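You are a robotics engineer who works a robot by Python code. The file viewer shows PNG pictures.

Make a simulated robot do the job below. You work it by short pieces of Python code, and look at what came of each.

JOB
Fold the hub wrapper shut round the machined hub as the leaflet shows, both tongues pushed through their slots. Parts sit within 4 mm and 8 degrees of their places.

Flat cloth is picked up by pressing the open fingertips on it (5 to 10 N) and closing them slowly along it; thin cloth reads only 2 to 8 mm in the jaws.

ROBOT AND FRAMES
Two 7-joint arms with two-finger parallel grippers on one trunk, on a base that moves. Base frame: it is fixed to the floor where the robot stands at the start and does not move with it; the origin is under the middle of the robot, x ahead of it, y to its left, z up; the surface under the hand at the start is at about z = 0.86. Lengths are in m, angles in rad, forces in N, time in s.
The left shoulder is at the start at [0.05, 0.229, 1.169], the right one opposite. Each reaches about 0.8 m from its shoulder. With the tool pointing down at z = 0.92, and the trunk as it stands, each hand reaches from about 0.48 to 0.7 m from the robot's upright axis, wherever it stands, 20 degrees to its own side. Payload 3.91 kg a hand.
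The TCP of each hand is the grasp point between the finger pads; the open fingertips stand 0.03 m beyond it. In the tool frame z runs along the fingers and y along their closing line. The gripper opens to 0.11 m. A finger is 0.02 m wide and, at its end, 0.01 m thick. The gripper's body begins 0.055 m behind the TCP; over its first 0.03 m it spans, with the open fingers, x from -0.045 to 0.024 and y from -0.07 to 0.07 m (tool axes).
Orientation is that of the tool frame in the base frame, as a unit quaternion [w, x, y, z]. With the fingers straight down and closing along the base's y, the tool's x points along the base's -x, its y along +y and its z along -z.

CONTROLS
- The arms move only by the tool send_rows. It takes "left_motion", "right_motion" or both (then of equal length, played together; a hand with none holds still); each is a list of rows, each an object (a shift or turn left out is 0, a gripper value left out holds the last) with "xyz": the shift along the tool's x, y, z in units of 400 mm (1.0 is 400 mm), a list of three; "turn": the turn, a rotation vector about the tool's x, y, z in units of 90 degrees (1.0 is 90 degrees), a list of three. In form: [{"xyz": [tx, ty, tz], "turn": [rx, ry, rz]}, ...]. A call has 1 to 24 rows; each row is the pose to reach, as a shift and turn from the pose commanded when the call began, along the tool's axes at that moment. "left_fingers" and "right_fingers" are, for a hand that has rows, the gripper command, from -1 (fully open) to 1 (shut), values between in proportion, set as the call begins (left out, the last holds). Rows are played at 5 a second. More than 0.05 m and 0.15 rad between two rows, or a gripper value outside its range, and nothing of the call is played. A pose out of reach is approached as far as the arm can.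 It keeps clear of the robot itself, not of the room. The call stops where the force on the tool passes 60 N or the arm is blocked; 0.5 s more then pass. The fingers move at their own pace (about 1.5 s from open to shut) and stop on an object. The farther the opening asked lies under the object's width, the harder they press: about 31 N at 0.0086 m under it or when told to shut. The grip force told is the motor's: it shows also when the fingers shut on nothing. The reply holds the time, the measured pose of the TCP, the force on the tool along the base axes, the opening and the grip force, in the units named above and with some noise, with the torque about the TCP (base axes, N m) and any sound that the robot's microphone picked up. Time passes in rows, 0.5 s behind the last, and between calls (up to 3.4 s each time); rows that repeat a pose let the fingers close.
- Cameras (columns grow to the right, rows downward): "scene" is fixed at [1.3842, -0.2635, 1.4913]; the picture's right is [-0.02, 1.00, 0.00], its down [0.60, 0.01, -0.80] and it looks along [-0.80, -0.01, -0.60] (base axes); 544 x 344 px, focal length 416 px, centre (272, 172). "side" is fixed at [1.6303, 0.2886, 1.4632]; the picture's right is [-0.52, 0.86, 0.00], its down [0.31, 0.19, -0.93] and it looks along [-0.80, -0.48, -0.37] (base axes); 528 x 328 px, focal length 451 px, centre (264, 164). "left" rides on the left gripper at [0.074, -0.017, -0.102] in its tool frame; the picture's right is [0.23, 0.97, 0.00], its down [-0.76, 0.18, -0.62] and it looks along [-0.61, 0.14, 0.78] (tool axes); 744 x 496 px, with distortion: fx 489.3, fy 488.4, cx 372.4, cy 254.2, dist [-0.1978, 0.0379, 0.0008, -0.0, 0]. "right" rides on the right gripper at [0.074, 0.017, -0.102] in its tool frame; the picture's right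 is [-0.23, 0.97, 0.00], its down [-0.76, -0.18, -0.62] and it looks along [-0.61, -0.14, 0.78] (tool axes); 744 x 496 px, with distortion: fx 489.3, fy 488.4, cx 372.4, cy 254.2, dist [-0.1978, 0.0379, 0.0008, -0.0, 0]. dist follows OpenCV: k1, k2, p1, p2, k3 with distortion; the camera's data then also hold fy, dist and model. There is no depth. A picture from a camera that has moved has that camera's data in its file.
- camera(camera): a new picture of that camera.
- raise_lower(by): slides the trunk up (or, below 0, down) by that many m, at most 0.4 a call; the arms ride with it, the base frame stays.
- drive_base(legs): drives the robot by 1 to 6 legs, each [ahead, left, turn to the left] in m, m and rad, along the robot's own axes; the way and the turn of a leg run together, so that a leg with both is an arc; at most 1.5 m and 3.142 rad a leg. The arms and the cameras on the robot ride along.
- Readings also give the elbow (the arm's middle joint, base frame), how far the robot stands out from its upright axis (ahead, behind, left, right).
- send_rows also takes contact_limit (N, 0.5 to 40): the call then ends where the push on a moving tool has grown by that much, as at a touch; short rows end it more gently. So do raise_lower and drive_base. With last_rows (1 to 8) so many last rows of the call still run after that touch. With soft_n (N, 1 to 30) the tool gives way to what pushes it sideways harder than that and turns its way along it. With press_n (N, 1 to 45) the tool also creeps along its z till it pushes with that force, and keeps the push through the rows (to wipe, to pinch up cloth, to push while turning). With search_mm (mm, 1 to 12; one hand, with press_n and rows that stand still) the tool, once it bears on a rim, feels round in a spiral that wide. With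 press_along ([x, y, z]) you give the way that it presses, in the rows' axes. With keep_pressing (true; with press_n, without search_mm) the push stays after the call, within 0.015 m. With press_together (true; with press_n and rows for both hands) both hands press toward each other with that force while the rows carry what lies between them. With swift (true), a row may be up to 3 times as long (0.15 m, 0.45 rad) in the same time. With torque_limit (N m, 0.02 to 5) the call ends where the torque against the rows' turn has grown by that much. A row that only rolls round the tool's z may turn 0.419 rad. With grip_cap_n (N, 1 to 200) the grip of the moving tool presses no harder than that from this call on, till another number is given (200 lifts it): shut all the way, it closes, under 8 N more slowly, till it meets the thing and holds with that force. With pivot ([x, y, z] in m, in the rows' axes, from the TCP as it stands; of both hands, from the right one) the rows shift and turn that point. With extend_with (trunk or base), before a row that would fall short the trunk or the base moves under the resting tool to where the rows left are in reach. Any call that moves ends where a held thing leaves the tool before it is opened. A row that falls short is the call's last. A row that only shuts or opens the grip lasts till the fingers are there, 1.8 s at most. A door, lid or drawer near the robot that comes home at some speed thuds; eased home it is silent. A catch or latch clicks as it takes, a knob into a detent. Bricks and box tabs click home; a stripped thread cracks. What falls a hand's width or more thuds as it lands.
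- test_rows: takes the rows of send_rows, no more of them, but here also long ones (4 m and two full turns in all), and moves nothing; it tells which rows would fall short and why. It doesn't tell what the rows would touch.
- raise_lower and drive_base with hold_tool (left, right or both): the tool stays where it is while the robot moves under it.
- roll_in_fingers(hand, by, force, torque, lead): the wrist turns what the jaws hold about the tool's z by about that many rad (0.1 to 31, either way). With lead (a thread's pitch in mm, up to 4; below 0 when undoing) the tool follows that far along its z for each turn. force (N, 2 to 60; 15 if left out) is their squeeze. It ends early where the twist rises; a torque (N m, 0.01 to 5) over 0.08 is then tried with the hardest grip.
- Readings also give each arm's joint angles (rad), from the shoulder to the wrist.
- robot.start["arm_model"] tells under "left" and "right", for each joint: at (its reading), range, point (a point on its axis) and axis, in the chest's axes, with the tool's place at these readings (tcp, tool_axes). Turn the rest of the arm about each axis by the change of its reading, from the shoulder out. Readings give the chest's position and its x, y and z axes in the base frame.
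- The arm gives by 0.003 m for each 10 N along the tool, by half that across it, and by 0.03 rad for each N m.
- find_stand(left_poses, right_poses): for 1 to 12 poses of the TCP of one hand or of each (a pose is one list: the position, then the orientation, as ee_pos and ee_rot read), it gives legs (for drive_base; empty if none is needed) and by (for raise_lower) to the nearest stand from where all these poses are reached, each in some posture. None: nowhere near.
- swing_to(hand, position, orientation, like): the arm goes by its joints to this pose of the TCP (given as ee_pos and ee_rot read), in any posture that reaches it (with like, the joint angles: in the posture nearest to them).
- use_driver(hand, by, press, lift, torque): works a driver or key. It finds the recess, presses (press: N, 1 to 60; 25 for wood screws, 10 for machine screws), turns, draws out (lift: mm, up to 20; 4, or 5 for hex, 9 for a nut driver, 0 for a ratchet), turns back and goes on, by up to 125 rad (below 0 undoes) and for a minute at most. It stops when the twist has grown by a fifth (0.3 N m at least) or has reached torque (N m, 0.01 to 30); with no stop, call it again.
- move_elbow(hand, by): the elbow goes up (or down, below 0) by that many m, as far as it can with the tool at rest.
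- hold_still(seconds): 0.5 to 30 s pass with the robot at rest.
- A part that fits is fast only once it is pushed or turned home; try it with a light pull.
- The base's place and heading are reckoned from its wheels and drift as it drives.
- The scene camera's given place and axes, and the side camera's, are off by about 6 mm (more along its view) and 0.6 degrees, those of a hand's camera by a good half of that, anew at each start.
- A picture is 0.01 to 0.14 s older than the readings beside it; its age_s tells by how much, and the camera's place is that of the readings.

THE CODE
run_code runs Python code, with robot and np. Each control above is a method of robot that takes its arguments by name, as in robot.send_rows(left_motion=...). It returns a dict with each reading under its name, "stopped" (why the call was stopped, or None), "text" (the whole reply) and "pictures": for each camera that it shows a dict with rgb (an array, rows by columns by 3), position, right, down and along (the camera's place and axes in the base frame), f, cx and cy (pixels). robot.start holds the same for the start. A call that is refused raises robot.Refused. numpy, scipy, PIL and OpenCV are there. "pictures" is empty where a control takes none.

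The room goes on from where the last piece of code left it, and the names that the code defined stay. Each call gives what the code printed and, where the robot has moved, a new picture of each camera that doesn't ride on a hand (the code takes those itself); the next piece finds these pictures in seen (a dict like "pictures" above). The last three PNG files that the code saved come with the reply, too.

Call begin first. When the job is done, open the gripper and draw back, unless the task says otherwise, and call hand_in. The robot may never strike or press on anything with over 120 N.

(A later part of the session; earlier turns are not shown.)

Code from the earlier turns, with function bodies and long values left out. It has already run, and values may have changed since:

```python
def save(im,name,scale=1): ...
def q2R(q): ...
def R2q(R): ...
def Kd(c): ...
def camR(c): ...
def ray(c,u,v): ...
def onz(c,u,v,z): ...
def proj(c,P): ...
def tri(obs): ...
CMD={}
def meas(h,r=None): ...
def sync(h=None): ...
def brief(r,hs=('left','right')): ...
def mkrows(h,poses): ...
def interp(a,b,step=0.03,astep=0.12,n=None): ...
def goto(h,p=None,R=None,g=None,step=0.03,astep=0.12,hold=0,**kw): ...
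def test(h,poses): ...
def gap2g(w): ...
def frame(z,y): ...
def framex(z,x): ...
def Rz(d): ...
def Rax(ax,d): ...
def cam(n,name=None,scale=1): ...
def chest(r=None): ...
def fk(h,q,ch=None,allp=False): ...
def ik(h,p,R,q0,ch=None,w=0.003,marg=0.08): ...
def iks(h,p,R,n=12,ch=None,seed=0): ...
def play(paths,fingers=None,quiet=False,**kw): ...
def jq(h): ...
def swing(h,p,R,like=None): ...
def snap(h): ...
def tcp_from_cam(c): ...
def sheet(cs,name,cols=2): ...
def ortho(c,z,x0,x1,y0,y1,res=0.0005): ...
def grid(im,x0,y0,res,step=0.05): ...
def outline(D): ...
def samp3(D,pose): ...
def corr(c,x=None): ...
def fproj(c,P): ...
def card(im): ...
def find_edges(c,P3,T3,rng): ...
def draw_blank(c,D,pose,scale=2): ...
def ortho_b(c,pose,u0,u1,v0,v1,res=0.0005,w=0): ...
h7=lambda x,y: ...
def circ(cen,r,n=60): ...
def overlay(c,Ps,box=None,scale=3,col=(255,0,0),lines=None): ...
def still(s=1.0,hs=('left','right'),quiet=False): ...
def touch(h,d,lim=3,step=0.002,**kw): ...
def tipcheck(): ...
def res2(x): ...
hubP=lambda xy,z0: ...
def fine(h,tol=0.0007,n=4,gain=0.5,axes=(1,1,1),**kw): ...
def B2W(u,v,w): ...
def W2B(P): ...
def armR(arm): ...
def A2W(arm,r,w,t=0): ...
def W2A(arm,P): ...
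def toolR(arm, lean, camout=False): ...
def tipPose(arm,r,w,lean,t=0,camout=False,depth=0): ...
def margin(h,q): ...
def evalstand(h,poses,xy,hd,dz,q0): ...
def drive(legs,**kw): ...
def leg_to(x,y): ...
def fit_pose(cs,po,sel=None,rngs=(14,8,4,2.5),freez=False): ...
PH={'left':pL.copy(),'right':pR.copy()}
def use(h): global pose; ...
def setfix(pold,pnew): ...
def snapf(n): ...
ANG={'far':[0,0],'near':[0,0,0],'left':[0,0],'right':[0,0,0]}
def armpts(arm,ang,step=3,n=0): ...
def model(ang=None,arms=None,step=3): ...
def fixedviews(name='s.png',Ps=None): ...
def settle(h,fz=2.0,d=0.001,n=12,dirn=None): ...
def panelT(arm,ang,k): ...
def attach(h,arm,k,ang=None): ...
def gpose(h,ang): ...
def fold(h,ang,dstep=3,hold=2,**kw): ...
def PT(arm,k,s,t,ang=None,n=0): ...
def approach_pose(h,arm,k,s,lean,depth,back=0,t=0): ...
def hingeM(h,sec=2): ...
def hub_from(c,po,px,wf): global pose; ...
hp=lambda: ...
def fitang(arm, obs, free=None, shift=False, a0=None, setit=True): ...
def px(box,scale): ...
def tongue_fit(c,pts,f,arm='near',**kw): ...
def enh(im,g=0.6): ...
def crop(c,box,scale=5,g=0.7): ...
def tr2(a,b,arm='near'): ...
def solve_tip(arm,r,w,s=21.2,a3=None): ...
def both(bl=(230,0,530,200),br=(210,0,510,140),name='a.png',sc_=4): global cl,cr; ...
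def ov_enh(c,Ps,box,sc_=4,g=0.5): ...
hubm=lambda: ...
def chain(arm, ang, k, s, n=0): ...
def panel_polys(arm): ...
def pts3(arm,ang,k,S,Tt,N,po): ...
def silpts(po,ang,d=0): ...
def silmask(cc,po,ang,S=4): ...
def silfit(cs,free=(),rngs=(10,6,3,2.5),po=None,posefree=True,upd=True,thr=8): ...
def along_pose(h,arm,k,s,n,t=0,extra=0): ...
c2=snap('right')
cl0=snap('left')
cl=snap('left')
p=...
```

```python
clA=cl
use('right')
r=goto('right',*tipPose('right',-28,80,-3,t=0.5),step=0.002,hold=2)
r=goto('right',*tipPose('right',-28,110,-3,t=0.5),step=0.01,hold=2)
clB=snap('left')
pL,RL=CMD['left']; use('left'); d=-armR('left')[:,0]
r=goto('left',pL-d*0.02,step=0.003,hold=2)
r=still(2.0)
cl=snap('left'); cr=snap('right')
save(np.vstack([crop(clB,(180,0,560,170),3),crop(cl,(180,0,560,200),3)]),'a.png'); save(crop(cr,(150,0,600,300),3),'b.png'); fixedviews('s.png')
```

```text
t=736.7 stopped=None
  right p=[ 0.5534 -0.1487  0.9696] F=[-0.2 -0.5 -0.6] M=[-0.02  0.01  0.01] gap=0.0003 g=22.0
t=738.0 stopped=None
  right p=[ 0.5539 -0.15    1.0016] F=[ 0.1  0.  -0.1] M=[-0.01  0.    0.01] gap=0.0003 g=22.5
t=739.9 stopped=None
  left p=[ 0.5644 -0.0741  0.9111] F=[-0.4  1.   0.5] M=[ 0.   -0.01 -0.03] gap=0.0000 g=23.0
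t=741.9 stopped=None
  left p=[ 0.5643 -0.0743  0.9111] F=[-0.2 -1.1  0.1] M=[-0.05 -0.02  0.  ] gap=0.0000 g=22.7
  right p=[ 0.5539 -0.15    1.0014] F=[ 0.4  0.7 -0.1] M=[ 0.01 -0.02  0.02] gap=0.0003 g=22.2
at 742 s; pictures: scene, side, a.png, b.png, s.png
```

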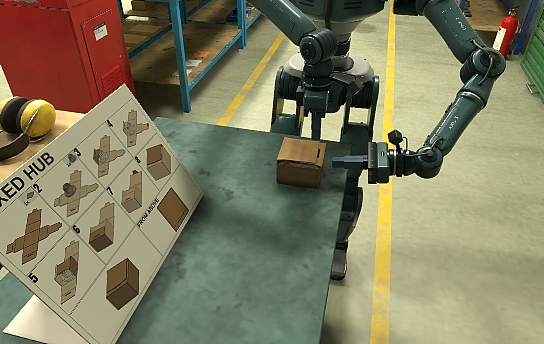

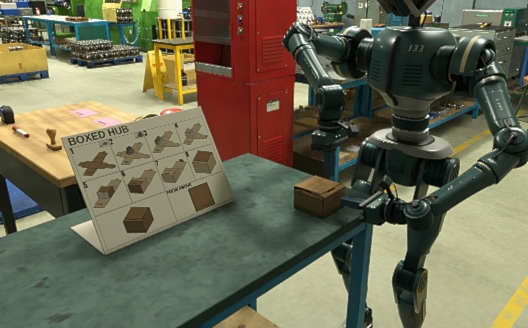

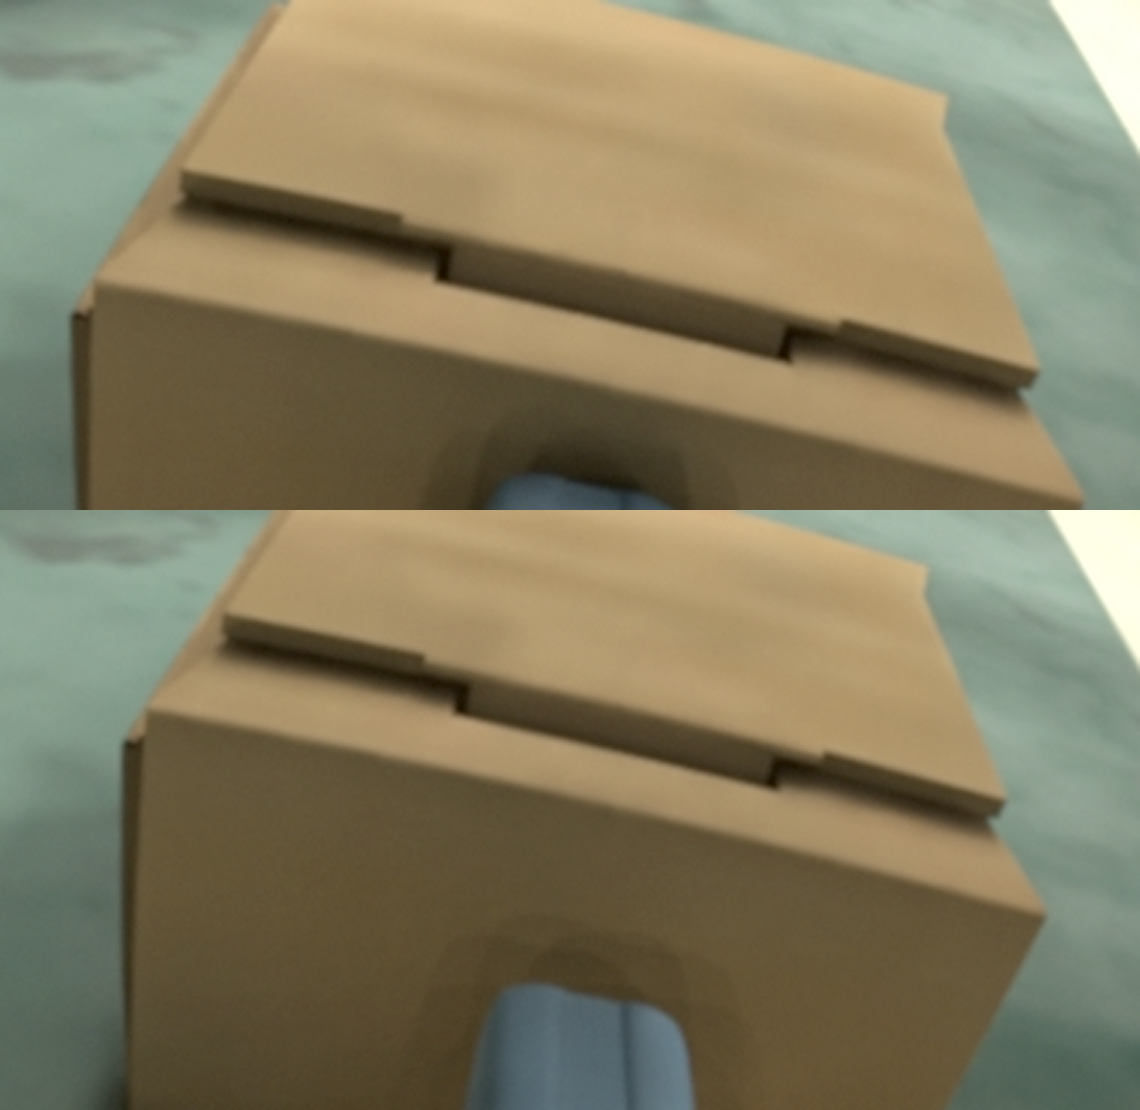

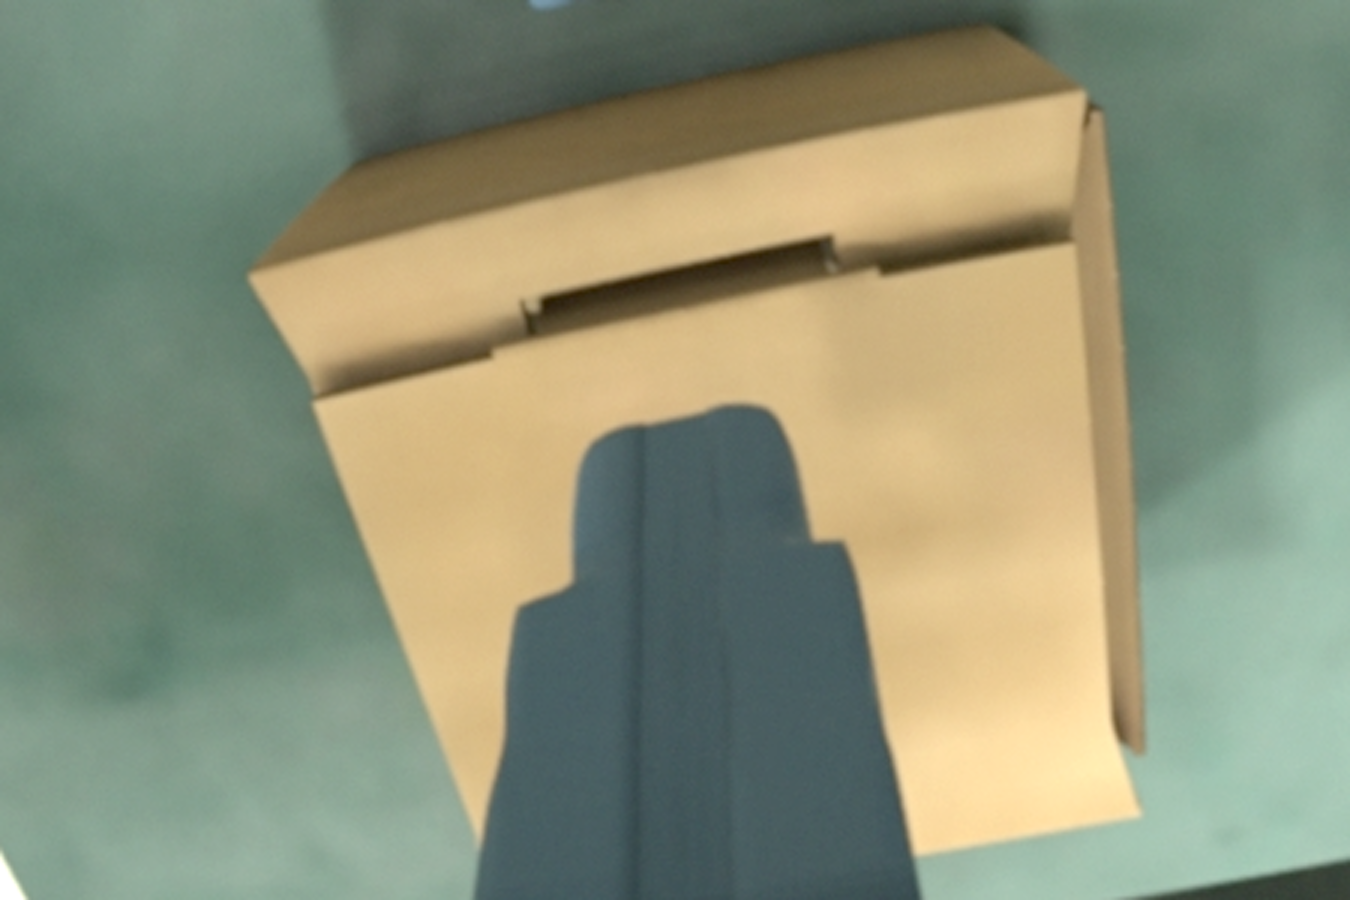

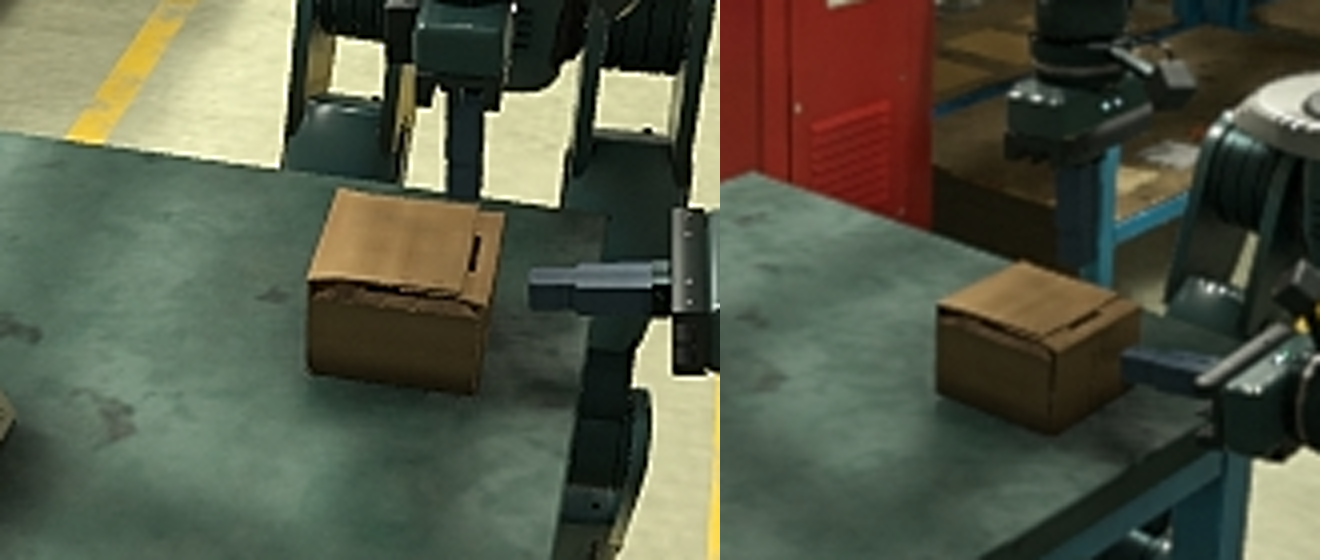

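```python
fl=px((180,0,560,200),3); fr=px((150,0,600,300),3); CL,CR=cl,cr; use('right')
for nm,a,b in [('lid end far',(226,104),(1076,241)),('lid end near',(1006,290),(313,402)),('hinge far',(150,199),(1087,90)),('hinge near',(1046,404),(249,274)),('slot out far',(455,203),(833,235)),('slot out near',(779,280),(520,301))]:
    P,e=tr2(a,b,'right'); print(nm,np.round(P,1),e)
ANG['right']=[89.5,89,89]; ANG['left']=[89.5,88]
use('left'); r=goto('left',*tipPose('left',125,95,-68),g=-1,step=0.02,hold=3)
use('right'); r=goto('right',*tipPose('right',20,135,-20),g=-1,step=0.02)
r=goto('right',*tipPose('right',115,100,-68),step=0.02,hold=3)
cl=snap('left'); cr=snap('right')
fr_=[('right',0),('right',1),('left',0),('left',1),('far',0),('near',0)]
silfit([cl],fr_,rngs=(6,3,2.5),upd=False); silfit([cr],fr_,rngs=(6,3,2.5),upd=False)
use('left'); a=overlay(cl,model(),(180,0,560,220),3); use('right'); b=overlay(cr,model(),(180,0,560,220),3); save(np.vstack([a,b]),'a.png')
```

```text
lid end far [-38.4  48.9  68.8] [array([-13.3,  -3.9]), array([-12.1,   3. ])]
lid end near [-38.7 -45.4  68.6] [array([-2.6, -0.4]), array([-2.4,  0.2])]
hinge far [-55.4  52.8  64.4] [array([-15.2,  -4.4]), array([-13.1,   3.6])]
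hinge near [-56.1 -48.8  64.7] [array([-2.2, -0.4]), array([-1.9,  0.1])]
slot out far [-44.  21.  65.] [array([-10.6,  -2.7]), array([-9.5,  1.8])]
slot out near [-44.3 -17.3  65. ] [array([-5.7, -1.1]), array([-5.1,  0.6])]
t=743.5 stopped=None
  left p=[ 0.5723 -0.0242  0.9673] F=[-0.5  0.2 -0.2] M=[ 0.   -0.03 -0.02] gap=0.1101 g=0.1
t=744.7 stopped=None
  right p=[ 0.5447 -0.2062  1.0239] F=[-0.4 -0.9  0.1] M=[-0.07  0.04 -0.01] gap=0.0864 g=1.0
t=746.8 stopped=None
  right p=[ 0.5282 -0.316   0.9719] F=[-0.5 -0.4 -0.3] M=[-0.04  0.    0.  ] gap=0.1099 g=0.1
silfit [ 0.5511 -0.1792  0.862  -8.7777] {('right', 0): 91.3, ('right', 1): 87.7, ('left', 0): 87.4, ('left', 1): 87.0, ('far', 0): 88.9, ('near', 0): 91.6} med 0.08 [101]
silfit [ 0.5495 -0.1747  0.8612 -8.8499] {('right', 0): 89.7, ('right', 1): 88.5, ('left', 0): 92.3, ('left', 1): 88.0, ('far', 0): 86.9, ('near', 0): 91.1} med 0.18 [129]
at 747 s; pictures: scene, side, a.png
```

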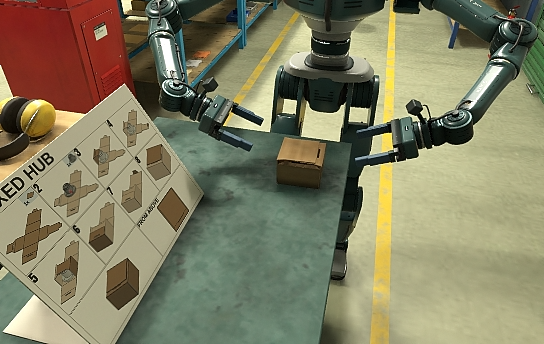

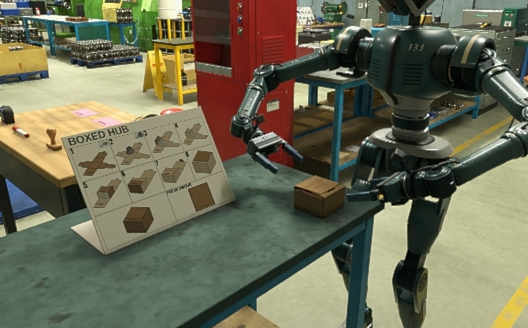

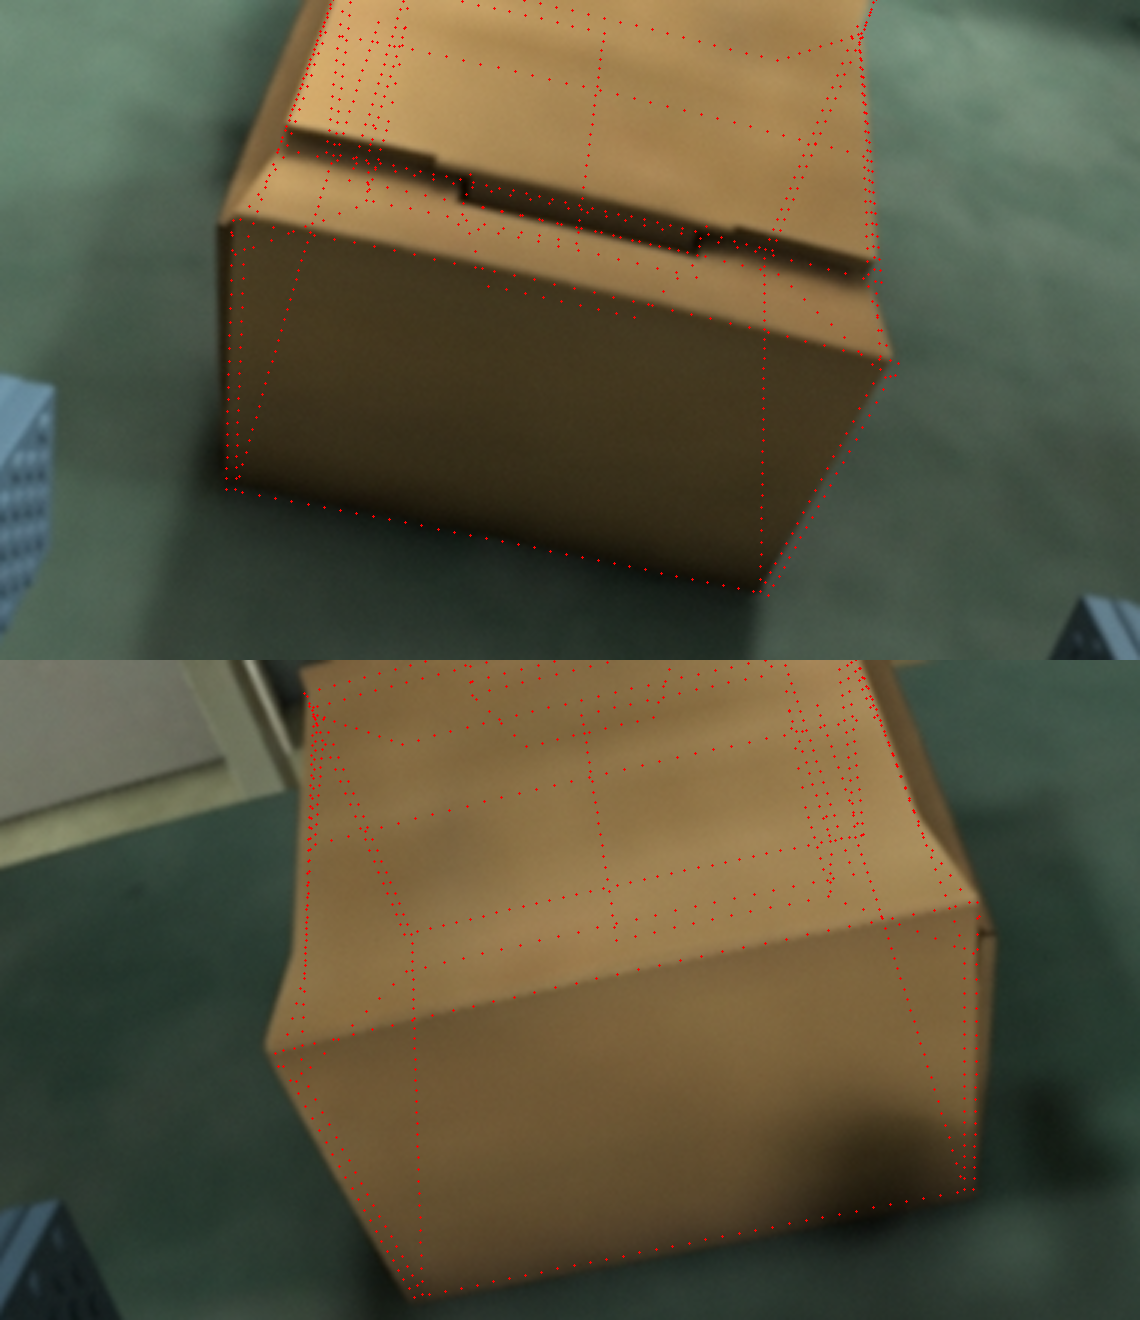

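```python
keep=PH['right'].copy(); PH['right']=np.array([0.549,-0.1763,0.8635,-8.7677]); use('right')
f=px((150,0,650,400),3); cc=corr(c2)
for wz in (6,8,10):
    o=[]
    for uv in [(637,450),(890,398)]:
        O,d=ray(cc,*f(*uv)); z=B2W(0,0,0)[2]+wz/1000; o.append(W2A('right',O+d*(z-O[2])/d[2]))
    o=np.array(o); print(wz,np.round(o,1).tolist(),'mid',np.round(o.mean(0),1),'half span',np.round(np.linalg.norm(o[1]-o[0])/2,1),'yaw',np.round(np.degrees(np.arctan2(o[1,0]-o[0,0],o[1,1]-o[0,1])),1))
PH['right']=keep
use('left'); pl=tipPose('left',190,170,-45); use('right'); pr=tipPose('right',140,190,-40,t=-30)
test('left',[pl]); test('right',[pr])
goto('left',*pl,g=-1,step=0.02,hold=1); goto('right',*pr,g=-1,step=0.02,hold=1)
r=still(8.0); print(r['text'])
cl=snap('left'); cr=snap('right'); save(np.hstack([cl['rgb'],cr['rgb']]),'a.png'); fixedviews('s.png')
```

```text
6 [[24.3, -27.4, 6.0], [23.7, 26.5, 6.0]] mid [24.  -0.4  6. ] half span 27.0 yaw -0.7
8 [[25.2, -27.2, 8.0], [24.6, 26.4, 8.0]] mid [24.9 -0.4  8. ] half span 26.8 yaw -0.7
10 [[26.1, -26.9, 10.0], [25.5, 26.3, 10.0]] mid [25.8 -0.3 10. ] half span 26.6 yaw -0.7
every row is in reach
every row is in reach
t=748.6 stopped=None
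  left p=[0.5796 0.0323 1.0522] F=[ 0.4  0.2 -0.2] M=[ 0.02  0.   -0.01] gap=0.1101 g=0.0
t=750.4 stopped=None
  right p=[ 0.4973 -0.3284  1.0737] F=[ 0.2 -0.6  0.5] M=[ 0.02 -0.03  0.03] gap=0.1099 g=0.1
t=758.4 stopped=None
  left p=[0.5797 0.0321 1.0521] F=[0.4 0.3 0.1] M=[-0.01  0.    0.  ] gap=0.1101 g=0.0
  right p=[ 0.4974 -0.3288  1.0738] F=[0.  0.4 0.3] M=[-0.04 -0.01 -0.01] gap=0.1099 g=0.1
time_s: 758.4
left_ee_pos: [0.5797, 0.0321, 1.0521]
left_ee_rot: [-0.288, -0.607, 0.696, -0.252]
left_force: [0.4, 0.3, 0.1]
left_mean force: [0.04, -0.01, -0.06]
left_moment: [-0.01, 0.0, 0.0]
left_finger_gap: 0.1101
left_grip_force: 0.0
left_joint angles: [1.573, 1.044, -1.742, 1.59, -0.822, 1.038, -1.253]
left_elbow: [0.365, 0.3516, 1.2364]
right_ee_pos: [0.4974, -0.3288, 1.0738]
right_ee_rot: [-0.222, 0.713, 0.614, 0.258]
right_force: [0.0, 0.4, 0.3]
right_mean force: [-0.11, 0.02, -0.05]
right_moment: [-0.04, -0.01, -0.01]
right_finger_gap: 0.1099
right_grip_force: 0.1
right_joint angles: [1.688, 0.93, -1.789, 1.698, -0.918, 1.023, -1.059]
right_elbow: [0.2172, -0.5945, 1.2589]
trunk travel left (down, up): [-0.46, 0.043]
robot x, y, heading: [0.0595, -0.0858, -0.182]
stands out: [0.562, 0.295, 0.551, 0.533]
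chest position: [0.0574, -0.0883, 1.2388]
chest axes: [[0.9832, -0.1826, 0.0], [0.1826, 0.9832, 0.0], [0.0, 0.0, 1.0]]
at 758 s; pictures: scene, side, a.png, s.png
```

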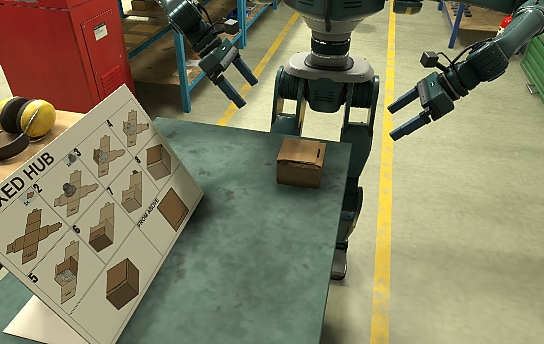

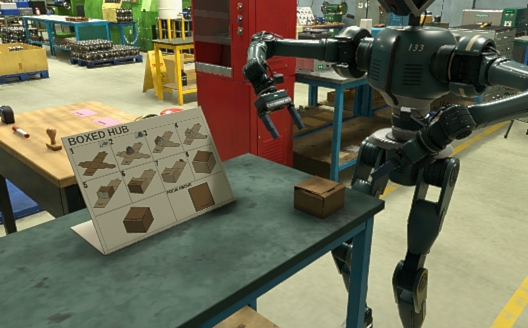

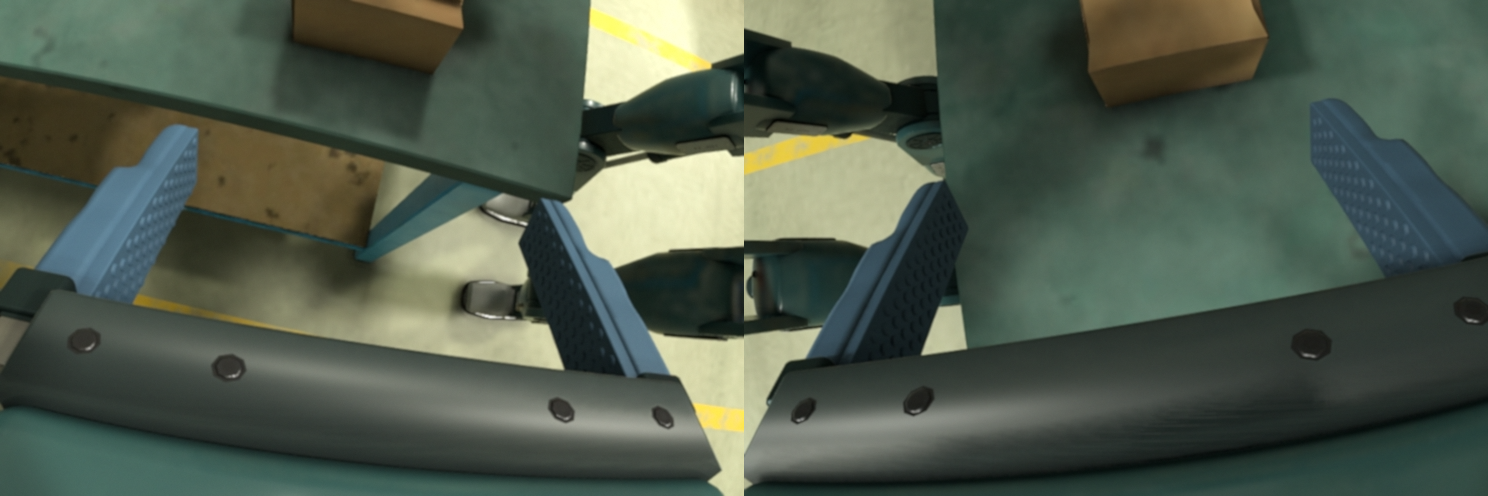

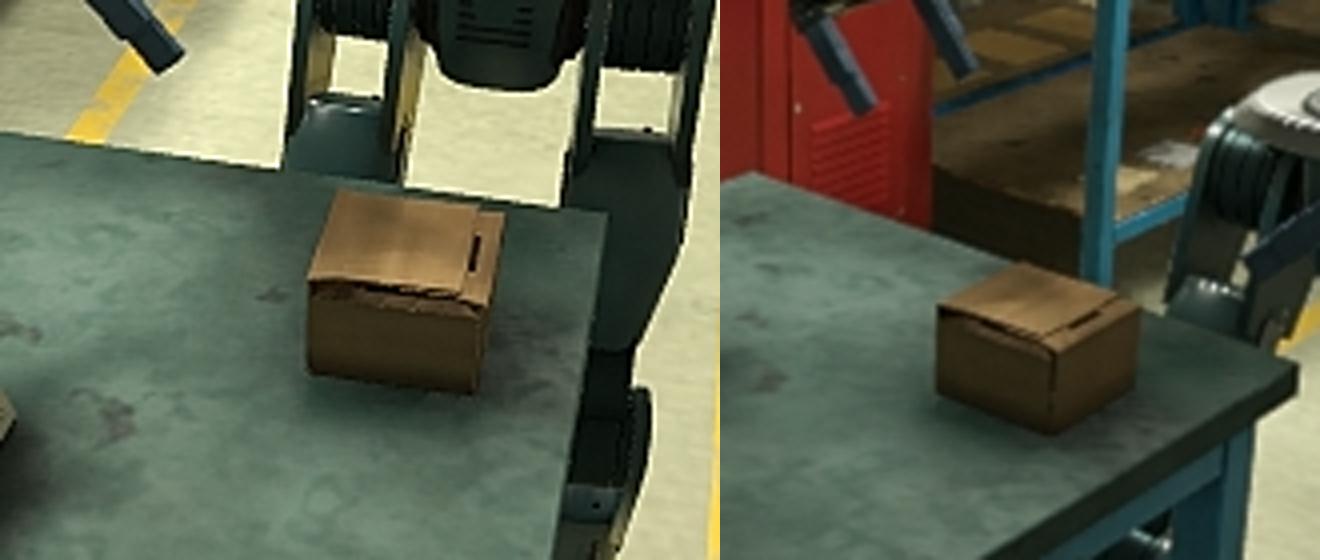

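Request:
hand_in()

```text
Handed in.
```

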